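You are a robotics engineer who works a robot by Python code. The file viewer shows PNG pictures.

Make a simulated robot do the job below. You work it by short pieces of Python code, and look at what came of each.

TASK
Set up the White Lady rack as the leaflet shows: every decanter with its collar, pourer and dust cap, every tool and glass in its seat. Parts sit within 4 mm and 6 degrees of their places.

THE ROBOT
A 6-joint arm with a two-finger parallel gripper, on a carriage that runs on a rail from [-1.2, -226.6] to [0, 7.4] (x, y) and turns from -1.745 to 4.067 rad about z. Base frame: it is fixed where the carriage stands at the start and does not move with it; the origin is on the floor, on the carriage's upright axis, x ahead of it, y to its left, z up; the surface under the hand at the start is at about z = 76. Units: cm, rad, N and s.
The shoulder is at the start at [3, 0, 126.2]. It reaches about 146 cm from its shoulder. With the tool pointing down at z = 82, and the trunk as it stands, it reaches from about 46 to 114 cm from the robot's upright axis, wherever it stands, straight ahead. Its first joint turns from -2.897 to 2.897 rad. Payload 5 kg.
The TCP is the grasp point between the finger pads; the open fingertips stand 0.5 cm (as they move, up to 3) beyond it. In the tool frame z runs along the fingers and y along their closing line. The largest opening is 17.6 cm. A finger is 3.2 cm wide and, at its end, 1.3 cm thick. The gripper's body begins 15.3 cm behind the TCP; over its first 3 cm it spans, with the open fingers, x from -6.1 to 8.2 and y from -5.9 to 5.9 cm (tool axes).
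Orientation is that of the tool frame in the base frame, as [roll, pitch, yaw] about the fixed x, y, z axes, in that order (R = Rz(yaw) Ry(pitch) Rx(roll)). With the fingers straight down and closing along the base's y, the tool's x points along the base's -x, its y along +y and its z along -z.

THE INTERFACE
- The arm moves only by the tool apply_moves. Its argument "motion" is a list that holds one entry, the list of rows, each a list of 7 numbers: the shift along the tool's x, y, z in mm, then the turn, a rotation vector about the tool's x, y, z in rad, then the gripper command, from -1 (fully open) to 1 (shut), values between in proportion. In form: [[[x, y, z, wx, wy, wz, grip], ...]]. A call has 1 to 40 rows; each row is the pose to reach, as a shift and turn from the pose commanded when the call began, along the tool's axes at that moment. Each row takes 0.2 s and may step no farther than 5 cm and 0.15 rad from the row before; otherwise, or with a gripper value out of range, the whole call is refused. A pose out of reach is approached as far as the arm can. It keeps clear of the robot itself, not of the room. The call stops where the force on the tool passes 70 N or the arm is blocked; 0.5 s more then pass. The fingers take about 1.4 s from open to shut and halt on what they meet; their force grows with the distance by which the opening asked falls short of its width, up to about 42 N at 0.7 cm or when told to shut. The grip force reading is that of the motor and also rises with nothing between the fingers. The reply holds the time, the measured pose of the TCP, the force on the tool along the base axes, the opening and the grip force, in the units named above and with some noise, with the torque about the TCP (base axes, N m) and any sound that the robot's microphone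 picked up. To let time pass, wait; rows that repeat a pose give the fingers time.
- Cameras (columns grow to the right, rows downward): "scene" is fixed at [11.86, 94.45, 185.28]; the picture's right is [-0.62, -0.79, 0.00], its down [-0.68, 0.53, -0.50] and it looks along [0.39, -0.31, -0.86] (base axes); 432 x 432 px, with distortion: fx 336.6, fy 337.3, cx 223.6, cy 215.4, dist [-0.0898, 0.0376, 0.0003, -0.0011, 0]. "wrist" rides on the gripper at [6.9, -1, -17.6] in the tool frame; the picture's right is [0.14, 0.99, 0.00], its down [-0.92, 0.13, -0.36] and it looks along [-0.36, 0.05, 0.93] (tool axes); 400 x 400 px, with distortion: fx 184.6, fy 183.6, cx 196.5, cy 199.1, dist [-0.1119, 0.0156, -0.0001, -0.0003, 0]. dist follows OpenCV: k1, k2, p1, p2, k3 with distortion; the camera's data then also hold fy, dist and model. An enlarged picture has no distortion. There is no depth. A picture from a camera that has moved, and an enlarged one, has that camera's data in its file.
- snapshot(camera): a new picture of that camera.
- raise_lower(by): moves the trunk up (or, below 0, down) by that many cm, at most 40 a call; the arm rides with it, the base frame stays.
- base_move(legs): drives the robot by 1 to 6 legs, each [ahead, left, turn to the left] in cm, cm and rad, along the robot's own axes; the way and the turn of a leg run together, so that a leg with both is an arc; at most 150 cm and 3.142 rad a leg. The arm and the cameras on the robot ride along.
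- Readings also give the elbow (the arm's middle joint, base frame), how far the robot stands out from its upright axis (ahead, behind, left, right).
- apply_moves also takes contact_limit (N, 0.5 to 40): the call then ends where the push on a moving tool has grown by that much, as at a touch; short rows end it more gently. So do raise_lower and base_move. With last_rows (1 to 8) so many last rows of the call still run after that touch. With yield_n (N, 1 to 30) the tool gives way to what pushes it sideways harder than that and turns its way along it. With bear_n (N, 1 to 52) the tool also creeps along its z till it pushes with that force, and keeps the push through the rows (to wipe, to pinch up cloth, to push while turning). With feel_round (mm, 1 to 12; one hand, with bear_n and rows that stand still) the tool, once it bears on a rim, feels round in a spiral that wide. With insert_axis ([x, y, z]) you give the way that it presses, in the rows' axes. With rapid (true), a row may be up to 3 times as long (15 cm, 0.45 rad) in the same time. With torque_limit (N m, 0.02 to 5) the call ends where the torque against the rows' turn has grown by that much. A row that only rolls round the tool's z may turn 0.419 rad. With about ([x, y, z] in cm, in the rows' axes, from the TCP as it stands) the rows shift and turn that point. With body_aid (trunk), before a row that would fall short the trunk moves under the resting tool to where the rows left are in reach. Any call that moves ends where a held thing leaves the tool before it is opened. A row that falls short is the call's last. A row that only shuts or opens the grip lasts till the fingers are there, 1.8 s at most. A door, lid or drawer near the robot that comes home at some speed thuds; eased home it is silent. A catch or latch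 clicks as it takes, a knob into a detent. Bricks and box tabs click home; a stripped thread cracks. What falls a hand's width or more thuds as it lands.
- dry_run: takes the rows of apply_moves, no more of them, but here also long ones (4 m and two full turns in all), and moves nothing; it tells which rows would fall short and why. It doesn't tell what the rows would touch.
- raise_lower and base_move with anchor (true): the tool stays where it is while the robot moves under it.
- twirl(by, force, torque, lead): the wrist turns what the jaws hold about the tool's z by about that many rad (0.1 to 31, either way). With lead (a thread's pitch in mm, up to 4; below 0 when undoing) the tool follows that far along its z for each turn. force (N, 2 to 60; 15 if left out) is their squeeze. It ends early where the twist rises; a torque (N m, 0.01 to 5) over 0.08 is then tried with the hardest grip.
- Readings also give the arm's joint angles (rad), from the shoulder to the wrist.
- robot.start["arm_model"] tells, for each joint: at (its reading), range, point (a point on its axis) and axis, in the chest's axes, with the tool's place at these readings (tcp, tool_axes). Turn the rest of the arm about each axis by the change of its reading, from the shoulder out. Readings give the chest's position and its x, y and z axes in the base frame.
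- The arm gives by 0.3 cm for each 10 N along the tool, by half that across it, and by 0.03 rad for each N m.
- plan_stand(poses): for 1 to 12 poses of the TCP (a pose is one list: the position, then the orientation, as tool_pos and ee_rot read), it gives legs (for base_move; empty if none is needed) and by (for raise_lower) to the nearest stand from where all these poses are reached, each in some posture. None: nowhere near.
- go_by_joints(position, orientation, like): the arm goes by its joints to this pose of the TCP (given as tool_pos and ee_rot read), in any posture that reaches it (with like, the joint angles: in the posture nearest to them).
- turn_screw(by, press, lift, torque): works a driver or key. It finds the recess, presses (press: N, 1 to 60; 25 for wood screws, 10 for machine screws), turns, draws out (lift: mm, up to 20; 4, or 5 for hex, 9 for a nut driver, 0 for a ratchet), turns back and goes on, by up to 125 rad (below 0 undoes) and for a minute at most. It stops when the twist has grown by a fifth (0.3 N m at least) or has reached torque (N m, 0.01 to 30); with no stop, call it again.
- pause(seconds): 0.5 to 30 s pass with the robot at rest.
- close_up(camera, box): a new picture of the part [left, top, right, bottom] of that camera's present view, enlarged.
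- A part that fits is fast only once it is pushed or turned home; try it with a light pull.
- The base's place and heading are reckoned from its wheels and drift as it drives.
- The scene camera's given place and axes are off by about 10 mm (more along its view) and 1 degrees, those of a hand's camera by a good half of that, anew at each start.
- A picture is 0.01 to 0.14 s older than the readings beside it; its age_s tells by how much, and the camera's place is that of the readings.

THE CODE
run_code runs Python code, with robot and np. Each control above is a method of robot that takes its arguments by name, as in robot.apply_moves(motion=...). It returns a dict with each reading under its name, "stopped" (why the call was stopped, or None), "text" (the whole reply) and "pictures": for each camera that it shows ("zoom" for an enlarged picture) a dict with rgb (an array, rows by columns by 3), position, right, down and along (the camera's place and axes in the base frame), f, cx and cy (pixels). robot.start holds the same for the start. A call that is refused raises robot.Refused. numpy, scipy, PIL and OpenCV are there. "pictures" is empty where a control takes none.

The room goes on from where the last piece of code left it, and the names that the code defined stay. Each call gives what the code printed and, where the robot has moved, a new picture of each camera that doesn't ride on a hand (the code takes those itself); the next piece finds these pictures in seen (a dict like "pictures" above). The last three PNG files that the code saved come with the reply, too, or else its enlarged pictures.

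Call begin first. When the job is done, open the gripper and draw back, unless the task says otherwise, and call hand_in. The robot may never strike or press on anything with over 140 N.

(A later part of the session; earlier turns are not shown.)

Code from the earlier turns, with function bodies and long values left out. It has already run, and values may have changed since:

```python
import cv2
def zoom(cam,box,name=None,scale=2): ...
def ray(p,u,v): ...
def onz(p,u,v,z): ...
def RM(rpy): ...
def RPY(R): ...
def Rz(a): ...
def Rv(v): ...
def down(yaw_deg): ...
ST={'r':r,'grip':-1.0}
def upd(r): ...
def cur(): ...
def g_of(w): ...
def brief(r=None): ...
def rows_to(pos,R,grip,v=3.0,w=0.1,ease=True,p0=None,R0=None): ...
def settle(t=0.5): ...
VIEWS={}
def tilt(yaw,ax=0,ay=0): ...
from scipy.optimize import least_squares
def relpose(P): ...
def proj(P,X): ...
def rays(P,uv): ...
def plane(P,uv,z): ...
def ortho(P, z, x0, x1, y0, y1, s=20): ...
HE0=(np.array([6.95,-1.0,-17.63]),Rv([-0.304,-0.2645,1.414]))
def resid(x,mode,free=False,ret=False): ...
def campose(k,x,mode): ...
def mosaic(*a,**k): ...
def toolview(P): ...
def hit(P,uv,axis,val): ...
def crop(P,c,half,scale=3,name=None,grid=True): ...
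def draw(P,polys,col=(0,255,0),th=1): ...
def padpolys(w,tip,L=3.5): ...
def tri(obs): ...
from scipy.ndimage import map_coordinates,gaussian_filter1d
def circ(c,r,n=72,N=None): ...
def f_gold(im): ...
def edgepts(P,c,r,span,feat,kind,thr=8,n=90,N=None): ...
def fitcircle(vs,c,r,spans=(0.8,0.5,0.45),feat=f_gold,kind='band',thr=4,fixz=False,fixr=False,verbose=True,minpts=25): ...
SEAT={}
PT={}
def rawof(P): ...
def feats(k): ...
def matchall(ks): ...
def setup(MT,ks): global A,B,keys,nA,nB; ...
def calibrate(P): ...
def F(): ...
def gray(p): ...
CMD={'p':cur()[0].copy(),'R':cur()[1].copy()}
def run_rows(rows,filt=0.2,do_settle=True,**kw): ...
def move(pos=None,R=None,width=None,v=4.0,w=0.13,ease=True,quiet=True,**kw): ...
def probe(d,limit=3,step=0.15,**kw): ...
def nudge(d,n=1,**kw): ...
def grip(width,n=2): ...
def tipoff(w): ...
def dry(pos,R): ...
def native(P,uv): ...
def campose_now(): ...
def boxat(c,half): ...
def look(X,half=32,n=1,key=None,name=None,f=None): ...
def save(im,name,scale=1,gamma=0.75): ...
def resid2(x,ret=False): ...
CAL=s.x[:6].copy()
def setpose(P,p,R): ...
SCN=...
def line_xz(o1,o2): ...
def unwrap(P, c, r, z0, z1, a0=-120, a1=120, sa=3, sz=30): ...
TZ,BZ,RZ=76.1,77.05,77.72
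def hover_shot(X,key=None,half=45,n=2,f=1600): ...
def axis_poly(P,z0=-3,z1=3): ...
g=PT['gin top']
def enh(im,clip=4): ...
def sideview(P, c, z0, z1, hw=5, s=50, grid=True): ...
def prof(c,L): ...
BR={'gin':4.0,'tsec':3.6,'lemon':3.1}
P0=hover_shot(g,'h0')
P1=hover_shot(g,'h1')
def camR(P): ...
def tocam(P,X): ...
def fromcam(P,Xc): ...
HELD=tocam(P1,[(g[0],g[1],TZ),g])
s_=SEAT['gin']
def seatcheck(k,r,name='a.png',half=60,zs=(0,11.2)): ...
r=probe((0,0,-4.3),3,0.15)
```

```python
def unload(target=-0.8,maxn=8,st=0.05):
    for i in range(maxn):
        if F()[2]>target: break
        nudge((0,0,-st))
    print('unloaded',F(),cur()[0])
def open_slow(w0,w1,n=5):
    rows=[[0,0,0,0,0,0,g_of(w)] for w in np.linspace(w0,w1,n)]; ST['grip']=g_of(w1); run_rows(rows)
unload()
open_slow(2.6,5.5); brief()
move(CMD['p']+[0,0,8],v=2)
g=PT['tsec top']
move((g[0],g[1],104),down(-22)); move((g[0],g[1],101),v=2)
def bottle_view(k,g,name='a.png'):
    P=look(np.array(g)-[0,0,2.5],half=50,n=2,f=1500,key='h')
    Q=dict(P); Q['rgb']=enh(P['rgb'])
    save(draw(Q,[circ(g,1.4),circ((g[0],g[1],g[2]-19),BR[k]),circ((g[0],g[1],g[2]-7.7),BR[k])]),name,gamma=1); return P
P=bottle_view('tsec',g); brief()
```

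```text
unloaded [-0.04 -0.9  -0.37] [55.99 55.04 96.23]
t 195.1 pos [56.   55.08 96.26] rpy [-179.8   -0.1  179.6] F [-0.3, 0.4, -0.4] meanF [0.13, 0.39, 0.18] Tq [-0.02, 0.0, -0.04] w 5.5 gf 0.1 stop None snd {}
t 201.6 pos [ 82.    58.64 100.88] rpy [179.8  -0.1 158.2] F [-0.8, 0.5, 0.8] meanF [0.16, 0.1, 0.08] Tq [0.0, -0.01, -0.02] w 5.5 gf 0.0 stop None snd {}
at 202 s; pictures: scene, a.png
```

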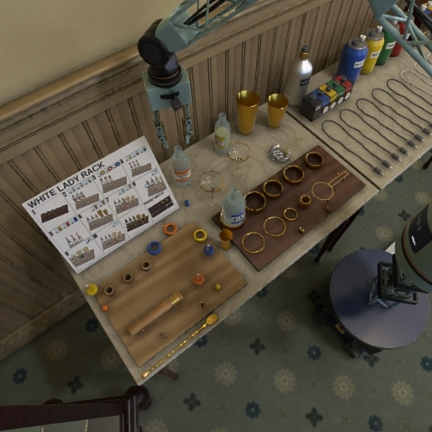

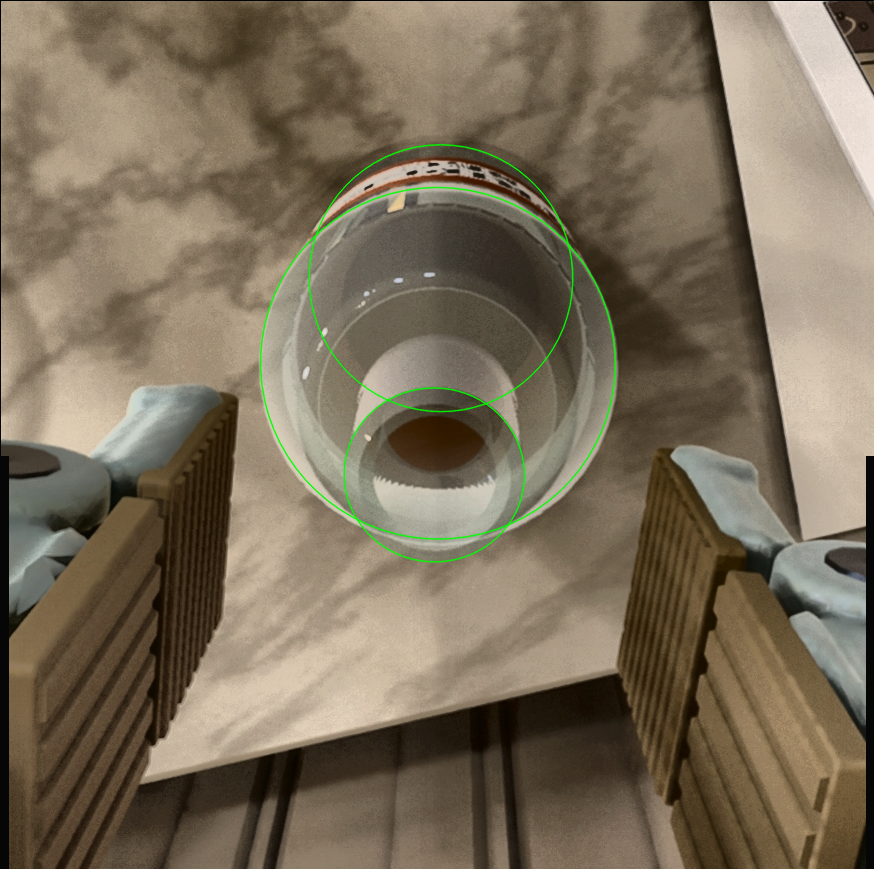

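```python
def pick_bottle(k,yaw):
    global HELD
    g=PT[k+' top']
    move((g[0],g[1],94.6),down(yaw),v=1.5,contact_limit=6); assert not ST['stop']
    grip(3.4); grip(0); brief()
    P=bottle_view(k,g,'b.png'); HELD=tocam(P,[(g[0],g[1],TZ),g])
    assert 2.6<ST['r']['grip_width']<3.0
    move(CMD['p']+[0,0,1.5],v=0.5); move(CMD['p']+[0,0,13],v=2); brief()
pick_bottle('tsec',-22)
s_=SEAT['tsec']
move((70,s_[1],CMD['p'][2]),down(-0.4),v=2.5,w=0.06)
move((s_[0],s_[1],CMD['p'][2]),v=2.5)
move((s_[0],s_[1],94.6+(80.46-TZ)+1.2),v=1.5,contact_limit=5); brief()
P,c=seatcheck('tsec',3.6)
```

```text
t 208.1 pos [82.04 58.68 94.64] rpy [179.8  -0.1 158.2] F [0.3, 1.2, -0.3] meanF [0.49, 1.48, 0.2] Tq [-0.04, -0.01, -0.03] w 2.77 gf 41.6 stop None snd {}
t 212.7 pos [ 82.1   58.61 108.99] rpy [179.8  -0.1 158.2] F [-0.4, 0.4, -5.4] meanF [0.28, -0.01, -4.73] Tq [0.03, -0.01, 0.01] w 2.77 gf 41.5 stop None snd {}
t 223.1 pos [ 55.86  45.28 100.13] rpy [-179.9    0.   179.5] F [0.5, -1.8, -5.5] meanF [0.05, -0.36, -5.04] Tq [0.0, 0.02, -0.01] w 2.77 gf 41.6 stop None snd {}
[55.8  45.2  80.45  3.96] med res 0.02 band 0.33 [[0.04, -0.0, 0.04]]
held bottom [55.9  45.12 81.59] axis [-0.    0.01  1.  ] seat [55.8 45.2] corr [-0.1   0.08]
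at 223 s; pictures: scene, b.png, a.png
```

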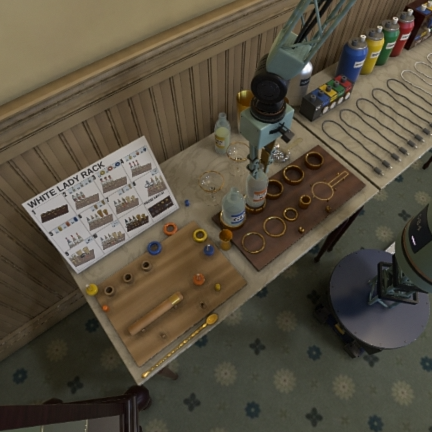

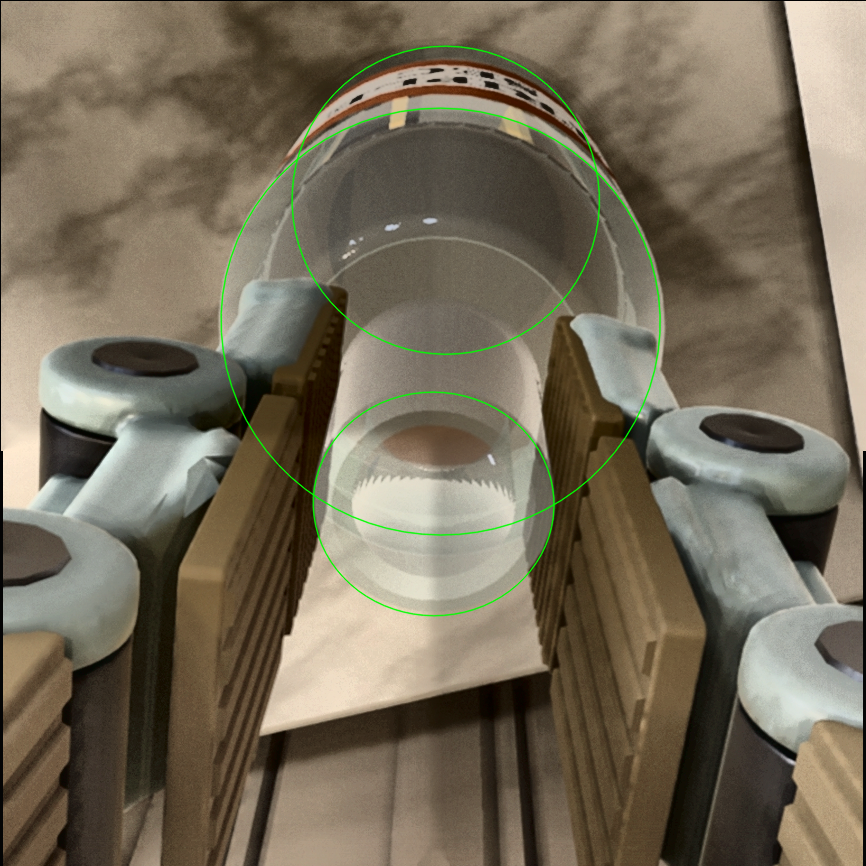

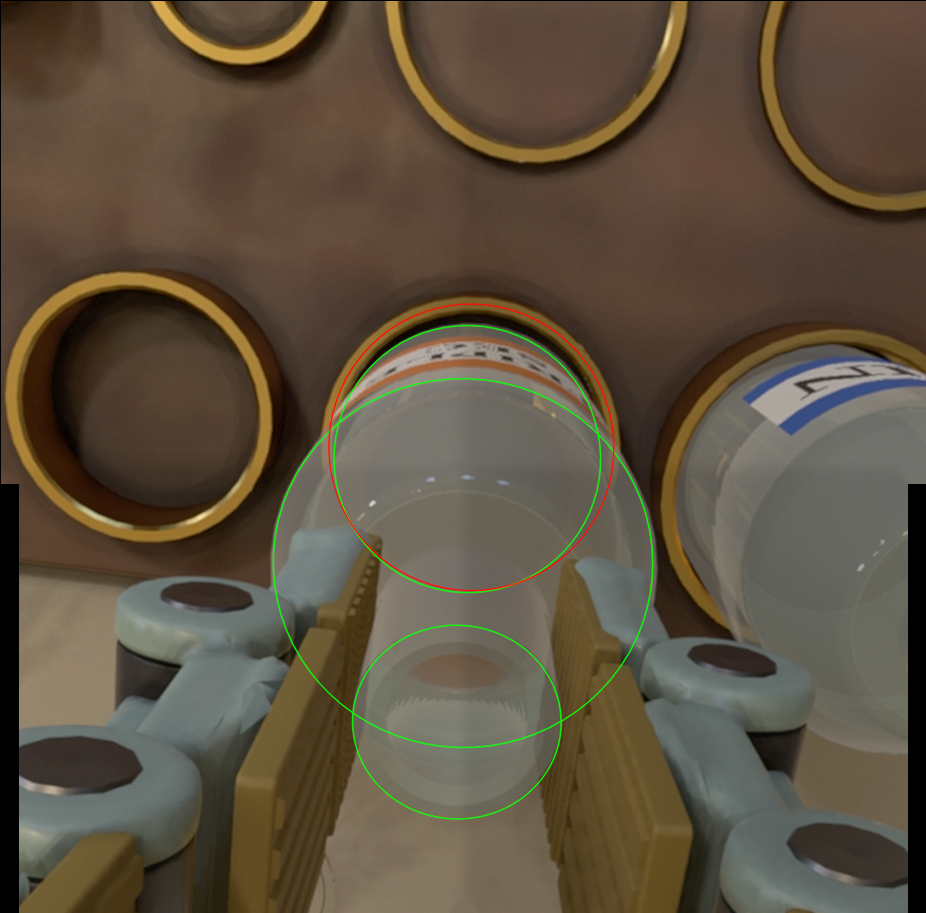

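```python
nudge((-0.08,0.04,0))
r=probe((0,0,-4.3),3,0.15); print(r['stopped']); brief()
if cur()[0][2]<96.5:
    unload(); open_slow(2.6,5.5); brief()
    move(CMD['p']+[0,0,8],v=2)
    g=PT['lemon top']
    move((72,37,104),down(-88)); move((g[0],g[1],104),v=2.5); move((g[0],g[1],101),v=2)
    P=bottle_view('lemon',g); brief()
else: P,c=seatcheck('tsec',3.6)
```

```text
stopped in row 29: the force on the tool changed by as much as was asked; the commanded pose now lies on the row's line, as far along as the tool got
t 230.8 pos [55.7  45.14 96.41] rpy [-179.9    0.   179.5] F [-0.2, 0.0, -5.0] meanF [-0.14, 0.06, -4.72] Tq [-0.03, 0.01, 0.01] w 2.77 gf 41.5 stop None snd {}
unloaded [ 0.3   0.19 -0.35] [55.68 45.13 96.23]
t 235.4 pos [55.74 45.03 96.06] rpy [-179.9    0.1  179.6] F [0.3, 0.2, -0.2] meanF [0.34, 0.16, -0.2] Tq [0.02, -0.02, -0.01] w 5.49 gf 0.0 stop None snd {}
t 246.1 pos [ 84.87  36.69 100.93] rpy [-179.9   -0.1   92.1] F [-0.7, -0.4, -0.1] meanF [-0.2, 0.1, -0.62] Tq [0.0, 0.0, -0.02] w 5.49 gf 0.0 stop None snd {}
at 246 s; pictures: scene, a.png
```

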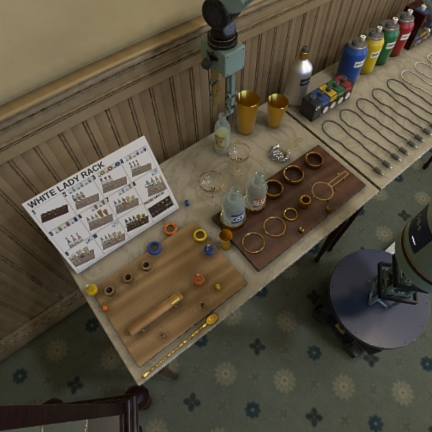

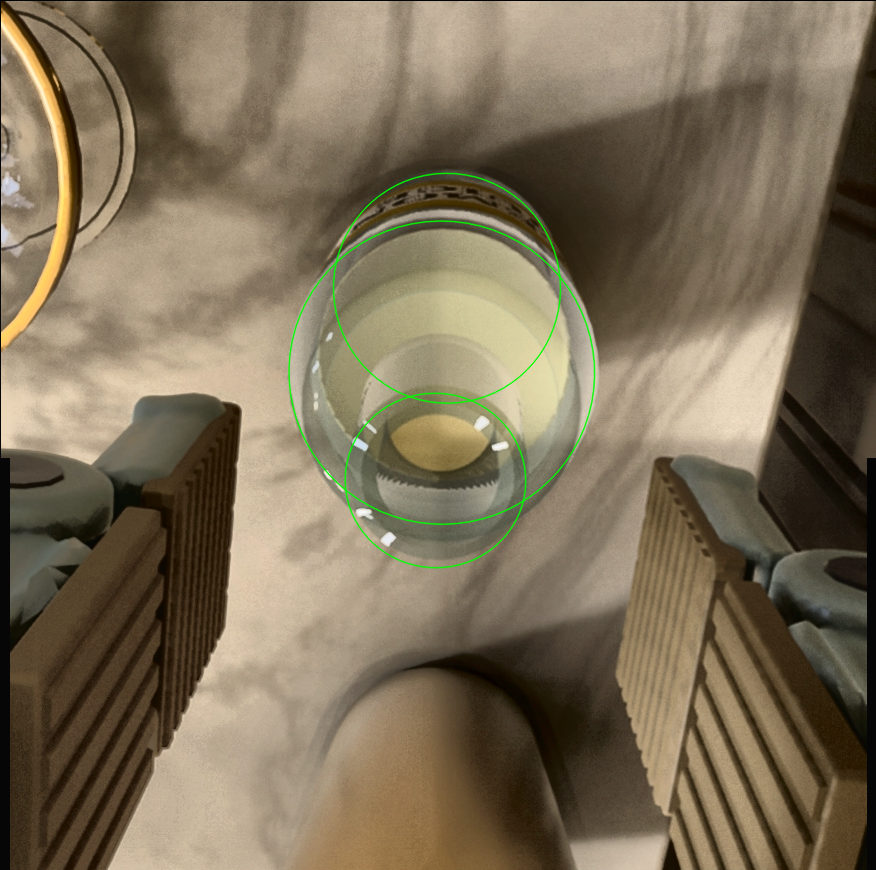

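```python
pick_bottle('lemon',-88)
s_=SEAT['lemon']
move((70,s_[1],CMD['p'][2]),down(-0.4),v=2.5,w=0.08)
move((s_[0],s_[1],CMD['p'][2]),v=2.5)
move((s_[0],s_[1],94.6+(80.46-TZ)+1.2),v=1.5,contact_limit=5); brief()
P,c=seatcheck('lemon',3.1)
Hh=fromcam(P,HELD)
def sshot(X,half=25,n=1,key=None,f=None):
    Q={'position':SCN[0],'f':1.,'cx':0.,'cy':0.}; Q['right'],Q['down'],Q['along']=SCN[1].T
    nn=proj(Q,np.array(X,float))[0]
    c=cv2.projectPoints(np.array([[nn[0],nn[1],1.]]),np.zeros(3),np.zeros(3),np.array([[336.6,0,223.6],[0,337.3,215.4],[0,0,1]]),np.array([-0.0898,0.0376,0.0003,-0.0011,0]))[0][0,0]
    c=np.clip(c,half,432-half)
    return mosaic('scene',box=(c[0]-half,c[1]-half,c[0]+half,c[1]+half),n=n,key=key,f=f)
S=sshot((55.8,45,88),40,2)
save(np.vstack([unwrap(S,SEAT['gin'],4.0,80,90,sz=20),unwrap(S,SEAT['tsec'],3.6,80,90,sz=20),unwrap(S,Hh[0],3.1,84,94,sz=20)]),'c.png')
```

```text
t 252.4 pos [84.82 36.75 94.62] rpy [-179.8   -0.1   92.1] F [0.2, -0.6, -1.0] meanF [0.14, 0.07, -0.18] Tq [-0.01, 0.08, 0.03] w 2.81 gf 41.2 stop None snd {}
t 257.3 pos [ 84.79  36.62 108.94] rpy [-179.9   -0.1   92.1] F [0.2, -0.2, -4.7] meanF [-0.07, 0.1, -4.27] Tq [0.01, 0.02, 0.01] w 2.81 gf 41.7 stop None snd {}
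t 271.1 pos [ 55.67  35.77 100.07] rpy [-179.8   -0.1  179.4] F [0.1, 0.6, -4.6] meanF [-0.18, 0.47, -4.35] Tq [-0.01, -0.05, 0.0] w 2.81 gf 41.1 stop None snd {}
[55.66 35.82 80.47  3.47] med res 0.024 band 0.33 [[0.06, -0.01, 0.05]]
held bottom [55.62 35.77 81.54] axis [0. 0. 1.] seat [55.66 35.82] corr [0.04 0.05]
at 271 s; pictures: scene, b.png, a.png, c.png
```

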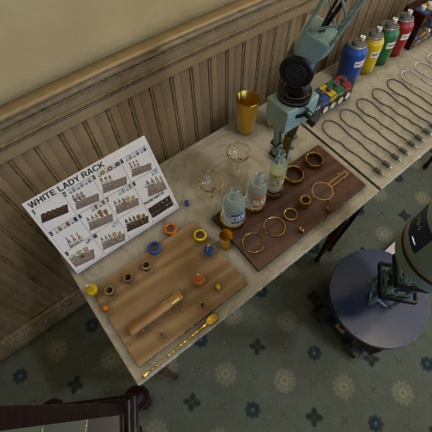

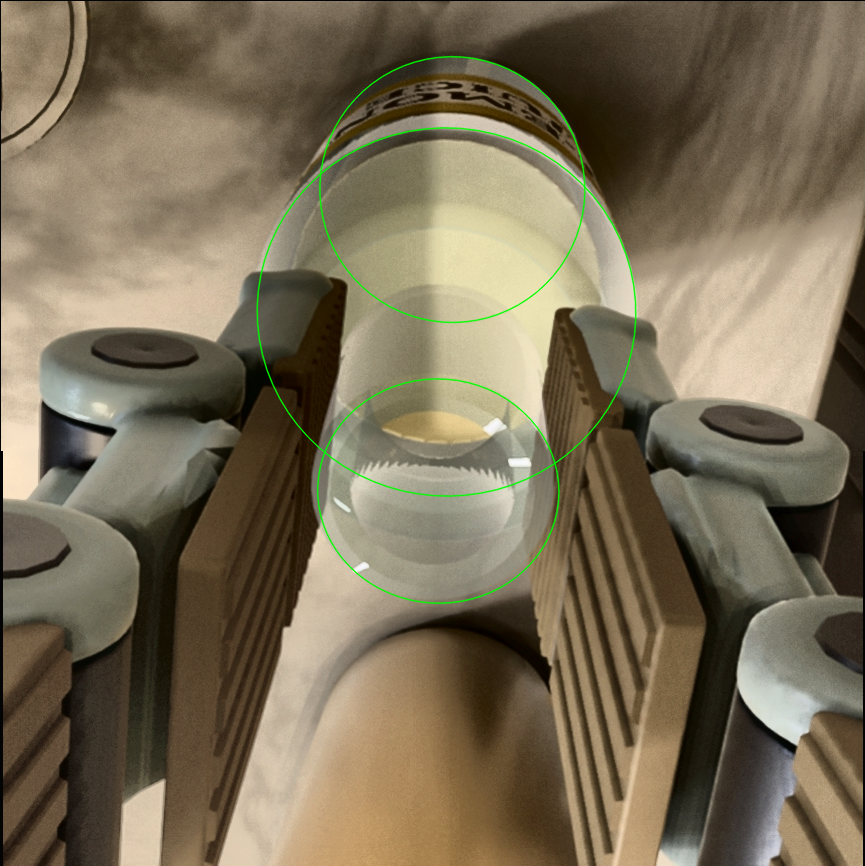

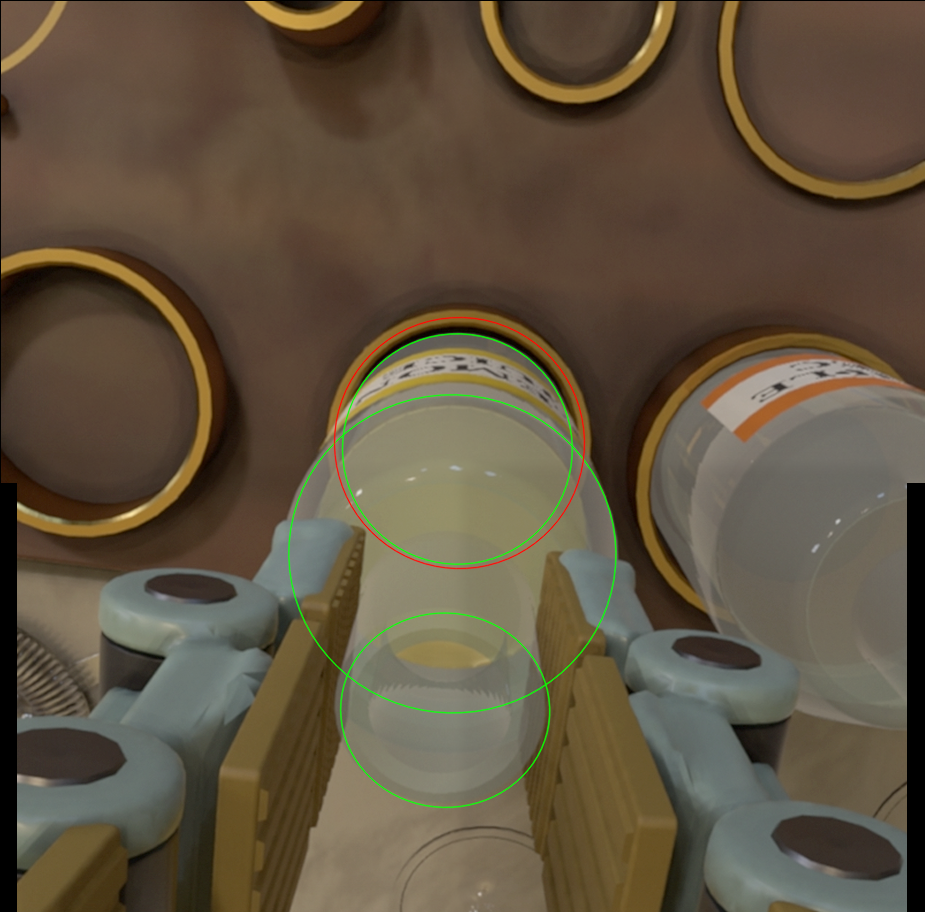

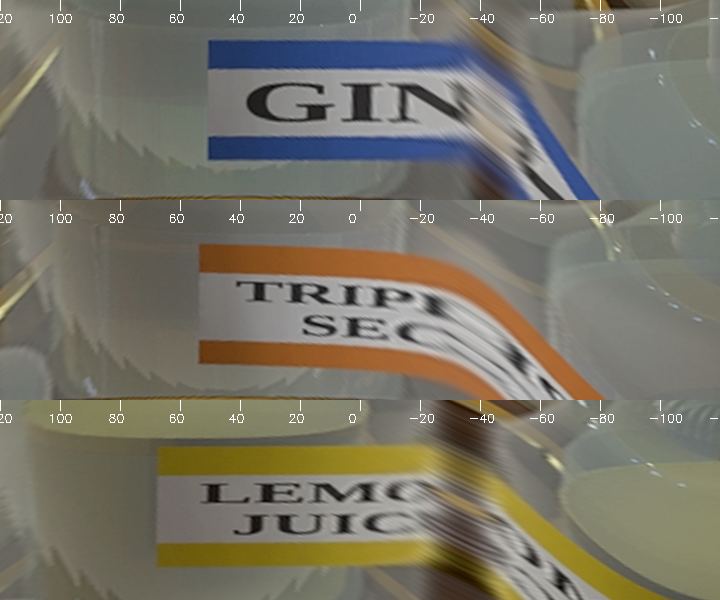

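```python
move(CMD['p']+[0.02,0.08,0],down(2.0))
r=probe((0,0,-4.3),3,0.15); print(r['stopped']); brief()
if cur()[0][2]<96.5:
    unload(); open_slow(2.6,5.5); brief()
    move(CMD['p']+[0,0,8],v=2)
    move((48,45,106),down(0),width=12)
    P=mosaic(box=(100,110,300,290),n=3,key='r0',f=1000); save(P,'a.png')
    move((58,66,106),down(-80))
    P=mosaic(box=(100,110,300,310),n=3,key='r1',f=1000); save(P,'b.png')
else: P,c=seatcheck('lemon',3.1)
```

```text
stopped in row 28: the force on the tool changed by as much as was asked; the commanded pose now lies on the row's line, as far along as the tool got
t 278.7 pos [55.9  35.82 96.15] rpy [ 180.     0.2 -178.1] F [0.6, 0.2, -2.9] meanF [-0.18, 0.18, -3.28] Tq [-0.05, 0.04, 0.0] w 2.81 gf 41.0 stop None snd {}
unloaded [ 0.26  0.03 -0.51] [55.93 35.81 96.13]
t 283.0 pos [55.84 35.92 96.02] rpy [-179.9    0.3 -178. ] F [-0.6, -0.5, -0.7] meanF [-0.2, -0.23, -0.32] Tq [-0.01, -0.02, 0.0] w 5.45 gf 0.1 stop None snd {}
at 292 s; pictures: scene, a.png, b.png
```

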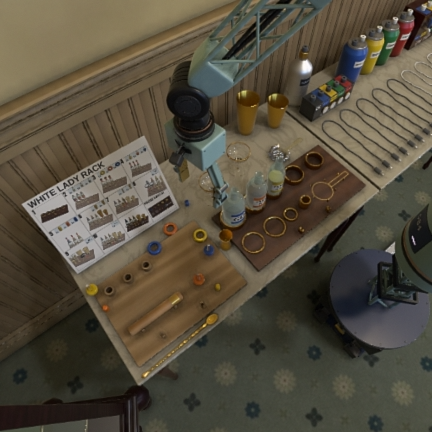

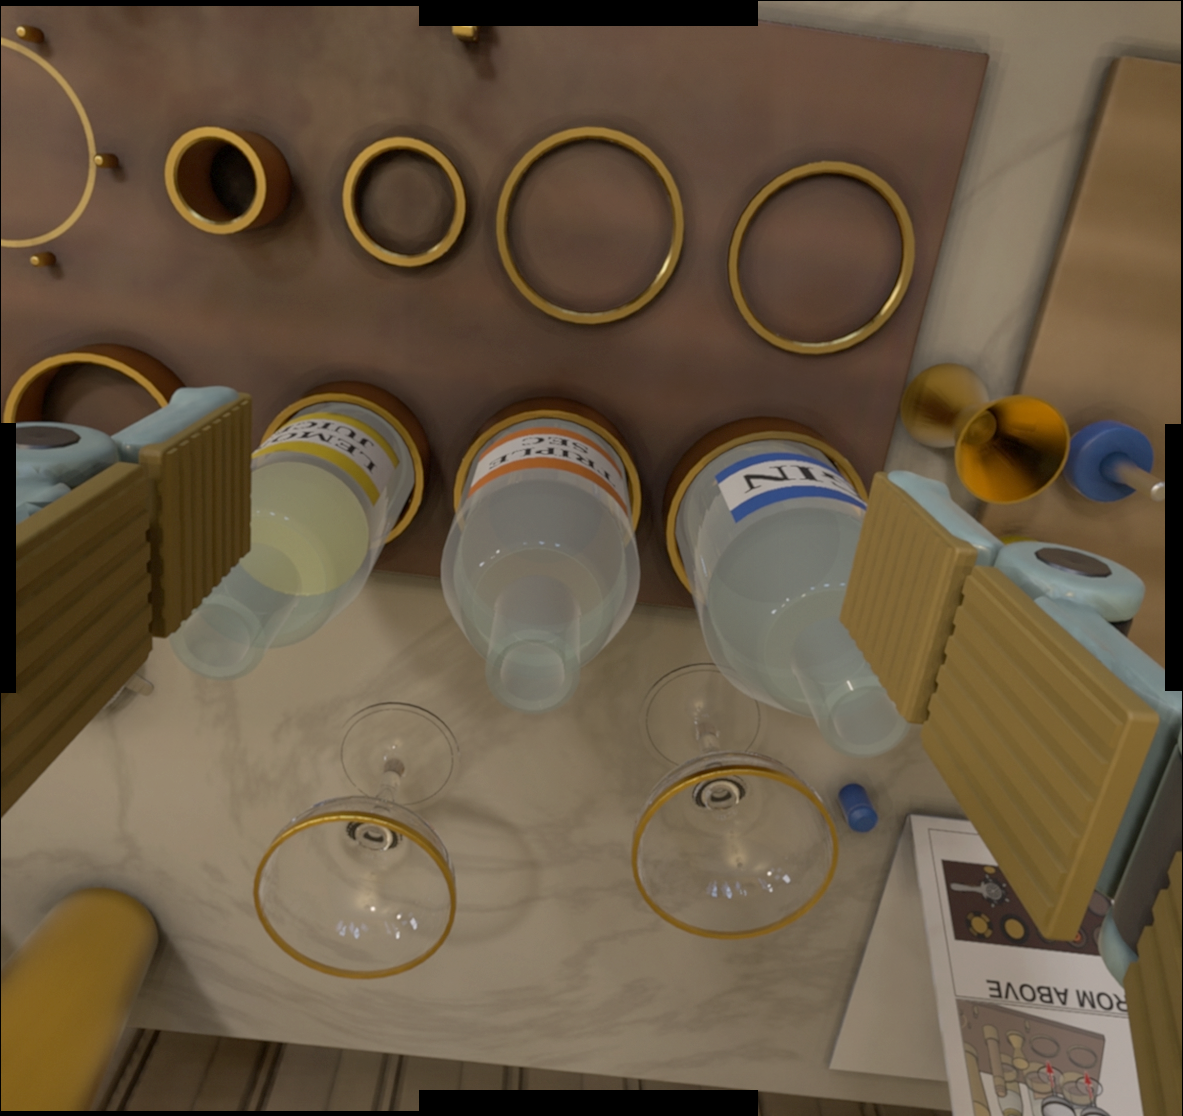

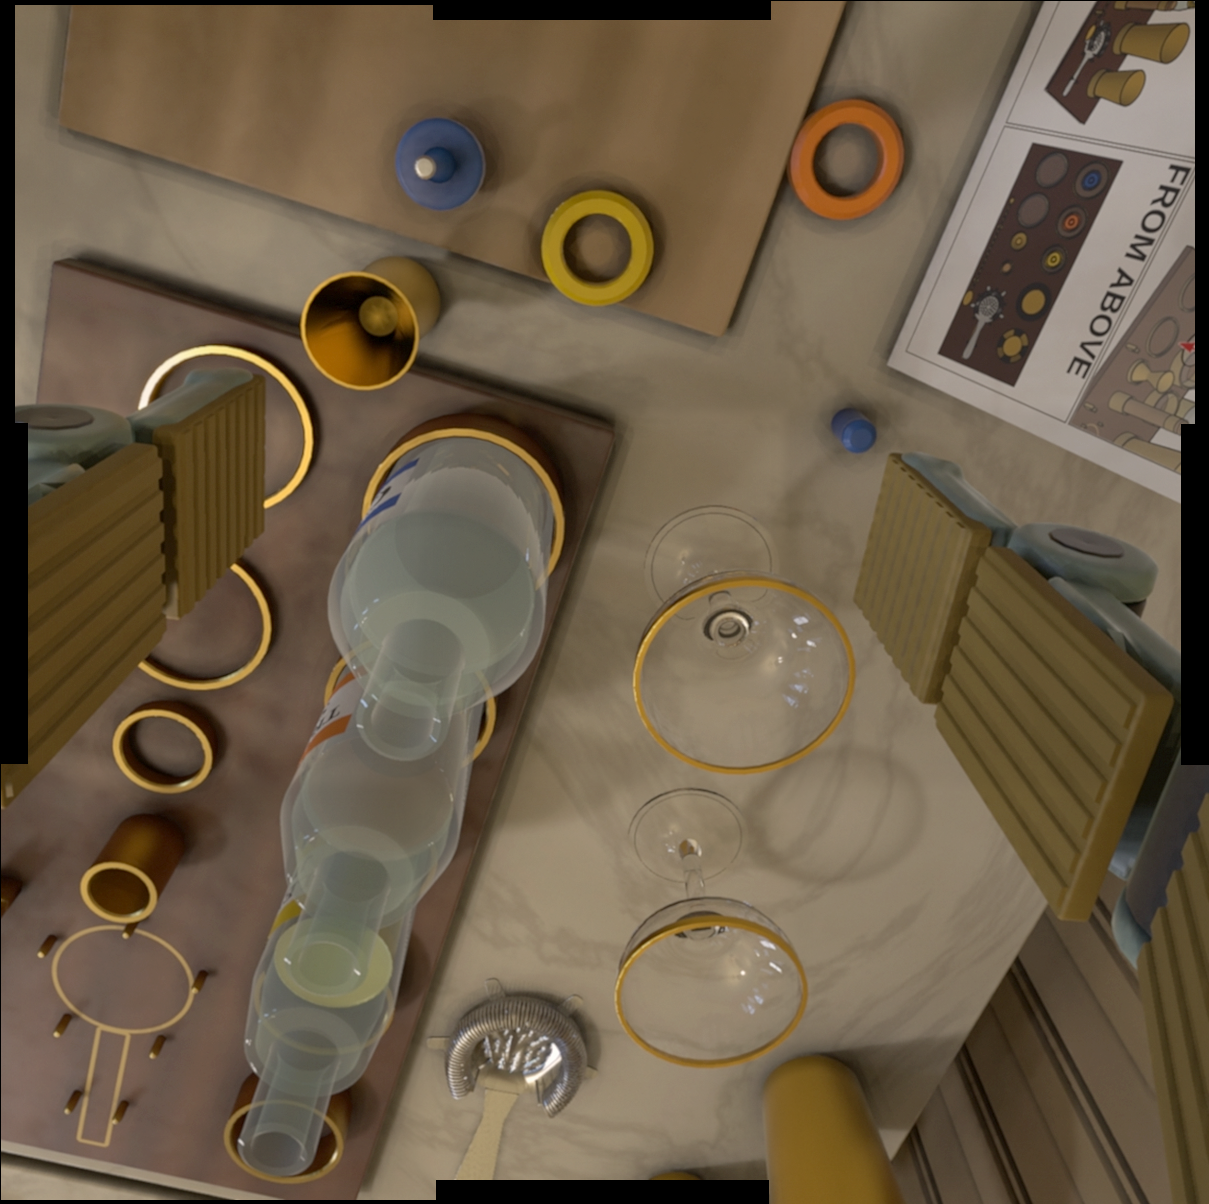

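```python
from scipy.spatial import ConvexHull
def _n(im): im=cv2.GaussianBlur(im.astype(np.float32),(0,0),0.7); return im,im.sum(2)+25
def f_blue(im): a,s=_n(im); return 255*(a[...,2]-a[...,0])/s
def f_orange(im): a,s=_n(im); return 255*(a[...,0]-a[...,1])/s
def f_yellow(im): a,s=_n(im); return 255*(a[...,1]-a[...,2])/s
FC={'b':f_blue,'o':f_orange,'y':f_yellow}
def hullpts(P,c,L,N=(0,0,1)):
    N=np.array(N,float)/np.linalg.norm(N)
    uv=np.vstack([proj(P,circ(np.array(c)+N*z,r,96,N)[:-1]) for z,r in L]); h=ConvexHull(uv); return uv[h.vertices],h.equations
def siledges(P,c,L,feat,span,N=(0,0,1),thr=3,n=100):
    key='_'+feat.__name__
    if key not in P: P[key]=feat(P['rgb'])
    Fm=P[key]; V,eq=hullpts(P,c,L,N); V=np.vstack([V,V[:1]]); cs=np.r_[0,np.cumsum(np.linalg.norm(np.diff(V,axis=0),axis=1))]
    t=np.linspace(0,cs[-1],n,endpoint=False); pts=np.stack([np.interp(t,cs,V[:,0]),np.interp(t,cs,V[:,1])],1)
    nr=eq[(pts@eq[:,:2].T+eq[:,2]).argmax(1),:2]
    sp=span*P['f']/((np.array(c)-P['position'])@P['along']); ss=np.linspace(-sp,sp,41); pl=ss[1]-ss[0]
    U=pts[:,None]+nr[:,None]*ss[None,:,None]; H,W=Fm.shape
    ok=(U[...,0].min(1)>2)&(U[...,1].min(1)>2)&(U[...,0].max(1)<W-3)&(U[...,1].max(1)<H-3)
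    pr=map_coordinates(Fm,[U[...,1],U[...,0]],order=1); g=-gaussian_filter1d(pr,max(1,0.8/pl),axis=1,order=1,mode='nearest')/pl
    a=g.argmax(1); gm=g.max(1); ok&=(a>0)&(a<40)&(gm>thr)&((pr[:,:5].mean(1)-pr[:,-5:].mean(1))>18)
    return U[np.arange(n),a][ok]
def silfit(vs,model,x0,feat,spans=(.4,.25,.15),prior=None,verbose=True):
    # model(x)->(c,L,N)
    x=np.array(x0,float); vs=[VIEWS[v] if isinstance(v,str) else v for v in vs]
    for sp in spans:
        c,L,N=model(x); D=[(P,siledges(P,c,L,feat,sp,N)) for P in vs if (np.array(c)-P['position'])@P['along']>5]; D=[(P,e) for P,e in D if len(e)>15]
        if not D: print('no edges'); return x
        def f(y):
            c,L,N=model(y); o=[]
            for P,e in D:
                _,eq=hullpts(P,c,L,N); o.append((e@eq[:,:2].T+eq[:,2]).max(1)*((np.array(c)-P['position'])@P['along'])/P['f'])
            if prior is not None: o.append((y-np.array(x0))*np.array(prior))
            return np.concatenate(o)
        s=least_squares(f,x,loss='cauchy',f_scale=0.03,diff_step=None); x=s.x
    if verbose: print(x,'res',round(np.median(abs(s.fun)),3),[len(e) for _,e in D])
    return x
def localize(P,verbose=True,skip=()):
    p0,R0=P['position'].copy(),camR(P); x=np.zeros(6)
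    for sp in(.6,.45):
        ed={k:edgepts(P,v[:3],v[3],sp,f_gold,'band',4) for k,v in SEAT.items() if k not in skip and (v[:3]-P['position'])@P['along']>5}
        ed={k:e[(e[:,2]>.22)&(e[:,2]<.55)] for k,e in ed.items()}; ed={k:e for k,e in ed.items() if len(e)>12}
        def f(x):
            Q=dict(P); setpose(Q,p0+x[:3],Rv(x[3:])@R0); o=[]
            for k,e in ed.items():
                r=(np.linalg.norm(plane(Q,e[:,:2],SEAT[k][2])[:,:2]-SEAT[k][:2],axis=1)-SEAT[k][3])/0.03; o+=list(np.sign(r)*np.sqrt(np.log1p(r**2)))
            return np.r_[o,x/np.array([.05,.05,.05,.0015,.0015,.0015])]
        x=least_squares(f,x,x_scale=[1,1,1,.02,.02,.02]).x; setpose(P,p0+x[:3],Rv(x[3:])@R0)
    if verbose: print('localize',x[:3],x[3:]*1000,{k:len(e) for k,e in ed.items()})
    return P
localize(VIEWS['r0']); localize(VIEWS['r1'])
vs=['c3','c4','d0','d1','d2','b0','b1','c2','r1']
COL={}
for k,z0 in(('y',BZ),('o',TZ),('b',BZ)):
    COL[k]=silfit(vs,lambda x:((x[0],x[1],z0),[(0,x[2]),(x[3],x[2])],(0,0,1)),[*PT[k+'col'][:2],2.3,0.9],FC[k])
    fitcircle(vs,(COL[k][0],COL[k][1],z0+1.1),1.5,spans=(.3,.2),feat=FC[k],kind='rise',thr=3)
print('pourers')
PO={}
for k in 'obY'.lower():
    PO[k]=silfit(vs,lambda x:((x[0],x[1],0),[(x[3],x[2]),(x[4],x[2])],(0,0,1)),[*PT[k+'spout'][:2],1.8,79.2,80.2],FC[k],spans=(.6,.4,.25,.15))
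print('caps')
CP={}
for k,z0 in(('y',BZ),('o',BZ),('b',TZ)):
    CP[k]=silfit(vs,lambda x:((x[0],x[1],z0),[(0,x[2]),(x[3]-.2,x[2]),(x[3],x[2]-.2)],(0,0,1)),[*PT[k+'cap'][:2],.75,2.3],FC[k])
print(tri([('r0',(533,671)),('r1',(323,963))]),tri([('r0',(863,714)),('r1',(398,720))]),tri([('r0',(218,639)),('r1',(273,1150))]))
```

```text
localize [ 0.02 -0.05 -0.05] [ 1.05 -0.93 -0.85] {'gin': 48, 'tsec': 52, 'lemon': 49, 'tinL': 31, 'cp1': 85, 'cp2': 87, 'jig': 90, 'mud': 90, 'strn': 43}
localize [-0.09 -0.09 -0.12] [-1.53 -0.6   2.82] {'gin': 53, 'tsec': 26, 'tinL': 22, 'tinS': 67, 'cp1': 58, 'cp2': 47, 'jig': 90, 'mud': 90, 'strn': 84}
[58.13 68.17  2.44  0.94] res 0.041 [100, 100, 99, 100, 100, 69, 91, 100]
[58.11 68.14 78.09  1.37] med res 0.038 band 0.0 [[-0.02, -0.01, -0.04], [-0.02, -0.03, -0.02], [-0.0, -0.01, 0.01], [0.01, -0.0, 0.03], [0.03, -0.01, 0.02], [-0.0, 0.07, -0.02], [0.02, 0.02, -0.03], [-0.02, -0.01, 0.05]]
[67.28 74.7   2.39  0.9 ] res 0.027 [97, 95, 85, 90, 96, 96, 88, 98, 97]
[67.28 74.7  77.07  1.37] med res 0.044 band 0.0 [[0.0, -0.03, -0.02], [0.04, -0.01, 0.0], [0.03, 0.03, 0.01], [-0.01, 0.02, -0.0], [-0.04, 0.04, 0.01], [0.04, 0.03, 0.05], [0.03, 0.03, -0.03], [0.04, -0.02, -0.01], [-0.09, -0.05, 0.01]]
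[64.23 83.34  2.37  0.92] res 0.027 [100, 100, 100, 100, 100, 60, 100, 57]
[64.23 83.31 78.21  1.46] med res 0.027 band 0.0 [[0.0, -0.02, -0.01], [0.01, -0.01, -0.0], [-0.0, 0.03, 0.01], [-0.02, -0.02, -0.01], [-0.01, 0.0, 0.01], [0.03, -0.01, 0.01], [0.04, 0.05, 0.02], [0.01, -0.07, -0.05]]
pourers
[44.97 78.33  1.75 78.9  80.15] res 0.004 [30, 26, 17]
[51.03 69.59  1.74 79.12 80.06] res 0.007 [92, 92, 100, 89, 91, 100]
[ 63.53 107.32   1.69  78.99  80.28] res 0.006 [61, 46, 23]
caps
[39.43 74.94  0.8   2.56] res 0.023 [100, 96, 94, 92, 94]
[ 55.95 106.97   0.75   2.53] res 0.023 [75, 100, 100, 100, 80]
[72.03 63.82  0.74  2.46] res 0.022 [100, 100, 100, 100, 100, 53, 64, 100]
(array([55.56, 45.06, 96.68]), [0.056, 0.056]) (array([55.78, 55.  , 96.64]), [0.049, 0.049]) (array([55.62, 35.93, 96.81]), [0.051, 0.051])
at 292 s; pictures: none, as the robot has not moved
```

```python
S=sshot((55.8,45,90),36,2,key='s1')
NK={'gin':np.array([55.78,55.0,96.7]),'tsec':np.array([55.6,45.06,96.7]),'lemon':np.array([55.7,35.93,96.7])}
def necks(vs,ks=('gin','tsec','lemon')):
    rows=[]
    for v in vs:
        row=[]
        for k in ks:
            im=sideview(VIEWS[v],NK[k],92.5,100,2.5,80)
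            for x in(-1.4,1.4): cv2.line(im,(int((x+2.5)*80),330),(int((x+2.5)*80),360),(0,255,0),1)
            row.append(im)
        rows.append(np.hstack(row))
    return np.vstack(rows)
save(necks(['r0','r1']),'a.png',gamma=1); save(necks(['s1']),'b.png',gamma=1)
```

```text
at 292 s; pictures: a.png, b.png
```

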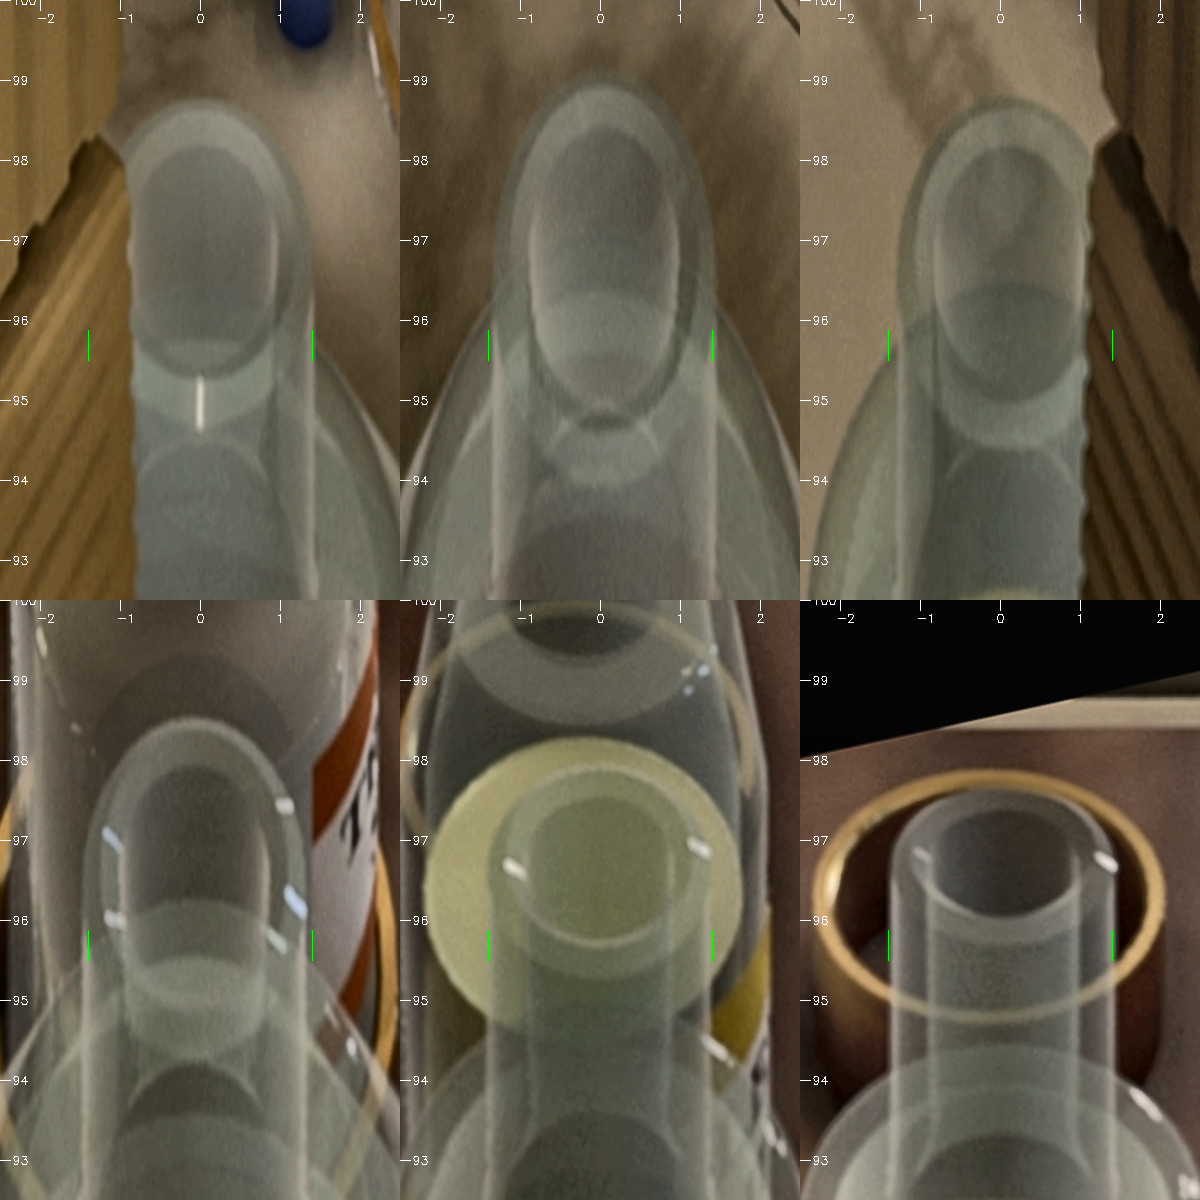

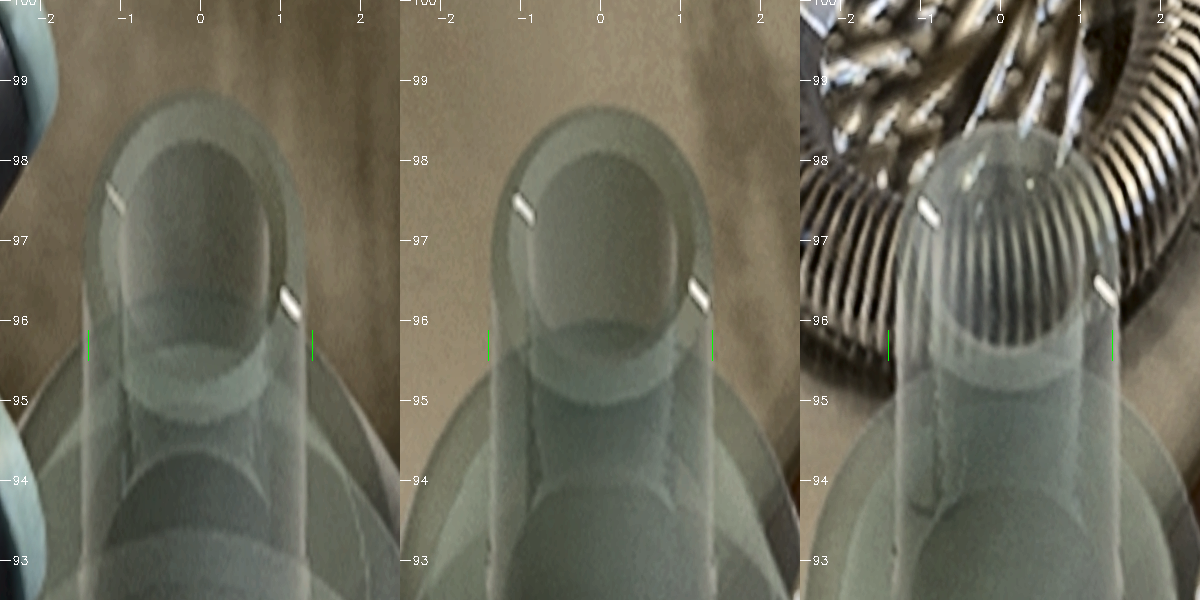

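```python
NK={'gin':np.array([55.84,55.03,96.7]),'tsec':np.array([55.6,45.02,96.7]),'lemon':np.array([55.67,35.81,96.7])}
RTC=HE0[1]@Rv(CAL[3:]); PTC=HE0[0]+HE0[1]@CAL[:3]
def toolpose(P):
    R=camR(P)@RTC.T; return P['position']-R@PTC,R
def intool(P,X):
    p,R=toolpose(P); return (np.array(X,float)-p)@R
# finger centre check on the stored grip pictures
for k,uvs in(('h1',[(415,415)]),):
    Q=VIEWS[k]; print(intool(Q,plane(Q,uvs,95.07)))
def fingers(P,w=None):
    p,R=toolpose(P); w=P['w'] if w is None else w
    return [np.array(L)@R.T+p for L in padpolys(w,tipoff(w),4.2)]
def collar_model(z0): return lambda x:((x[0],x[1],z0),[(0.1,x[2]),(0.95,x[2])],(0,0,1))
c=COL['b']
move((c[0],c[1],104),down(0),width=6.4); move((c[0],c[1],84),v=3)
P=look((c[0],c[1],BZ+1),half=40,n=2,f=1800,key='h')
x=silfit([P],collar_model(BZ),[c[0],c[1],2.37],f_blue)
print(intool(P,(x[0],x[1],BZ)),toolpose(P)[0],CMD['p']); brief()
save(draw(P,fingers(P)+prof(x,[(BZ+.1,x[2]),(BZ+.95,x[2]),(BZ+1.2,1.5)])),'a.png')
```

```text
[[ 0.15 -0.03 -0.41]]
[64.19 83.33  2.41] res 0.006 [100]
[ 0.05 -0.03  6.92] [64.21 83.36 83.97] [64.23 83.34 83.99]
t 298.7 pos [64.21 83.33 83.95] rpy [179.9   0.2 179.6] F [0.5, 0.8, 0.5] meanF [-0.19, -0.08, 0.3] Tq [0.02, -0.02, 0.07] w 6.38 gf 0.1 stop None snd {}
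at 299 s; pictures: scene, a.png
```

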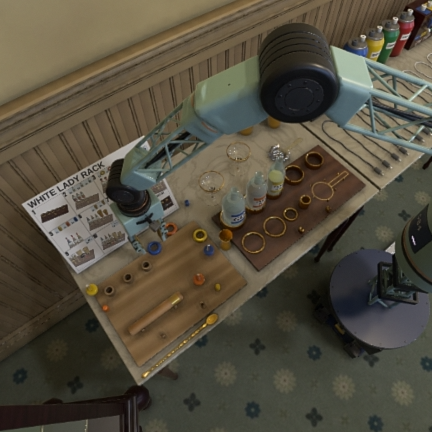

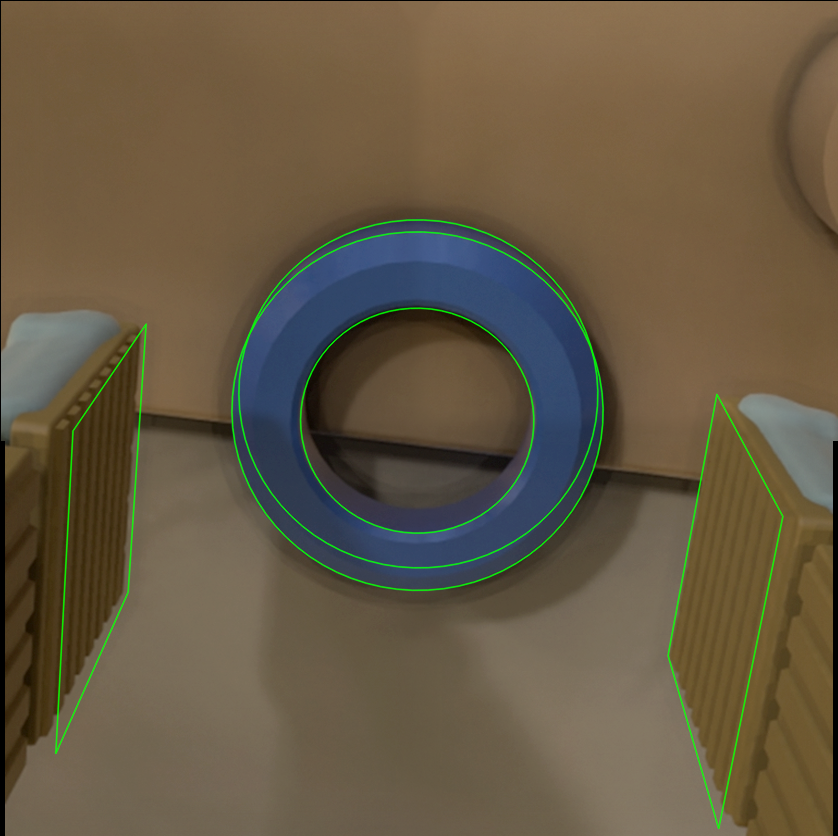

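```python
def close_slow(w0,w1,n=6):
    rows=[[0,0,0,0,0,0,g_of(w)] for w in np.linspace(w0,w1,n)]; rows+=rows[-1:]; ST['grip']=g_of(w1); run_rows(rows)
move((c[0]-0.03,c[1]-0.03,BZ+0.15+3.0),v=1.0,contact_limit=4); brief()
close_slow(5.8,4.35); brief()
move(CMD['p']+[0,0,2.5],v=0.8); brief()
P=look(toolpose(P)[0]*[1,1,0]+[0,0,cur()[0][2]-2.2],half=40,n=2,f=1800,key='h')
save(draw(P,fingers(P)),'a.png')
```

```text
t 301.3 pos [64.06 83.2  80.22] rpy [179.9   0.2 179.6] F [-0.6, 0.4, 0.2] meanF [-0.1, -0.21, 0.07] Tq [0.01, 0.01, -0.03] w 6.38 gf 0.0 stop None snd {}
t 304.1 pos [64.06 83.2  80.21] rpy [179.9   0.2 179.8] F [-0.7, -0.3, 0.0] meanF [0.21, -0.48, 0.13] Tq [-0.01, 0.03, 0.01] w 4.68 gf 12.2 stop None snd {}
t 306.0 pos [64.14 83.22 82.74] rpy [179.9   0.2 179.8] F [0.5, 0.7, -0.8] meanF [0.11, 0.09, -0.27] Tq [-0.01, -0.01, 0.0] w 4.68 gf 11.9 stop None snd {}
at 306 s; pictures: scene, a.png
```

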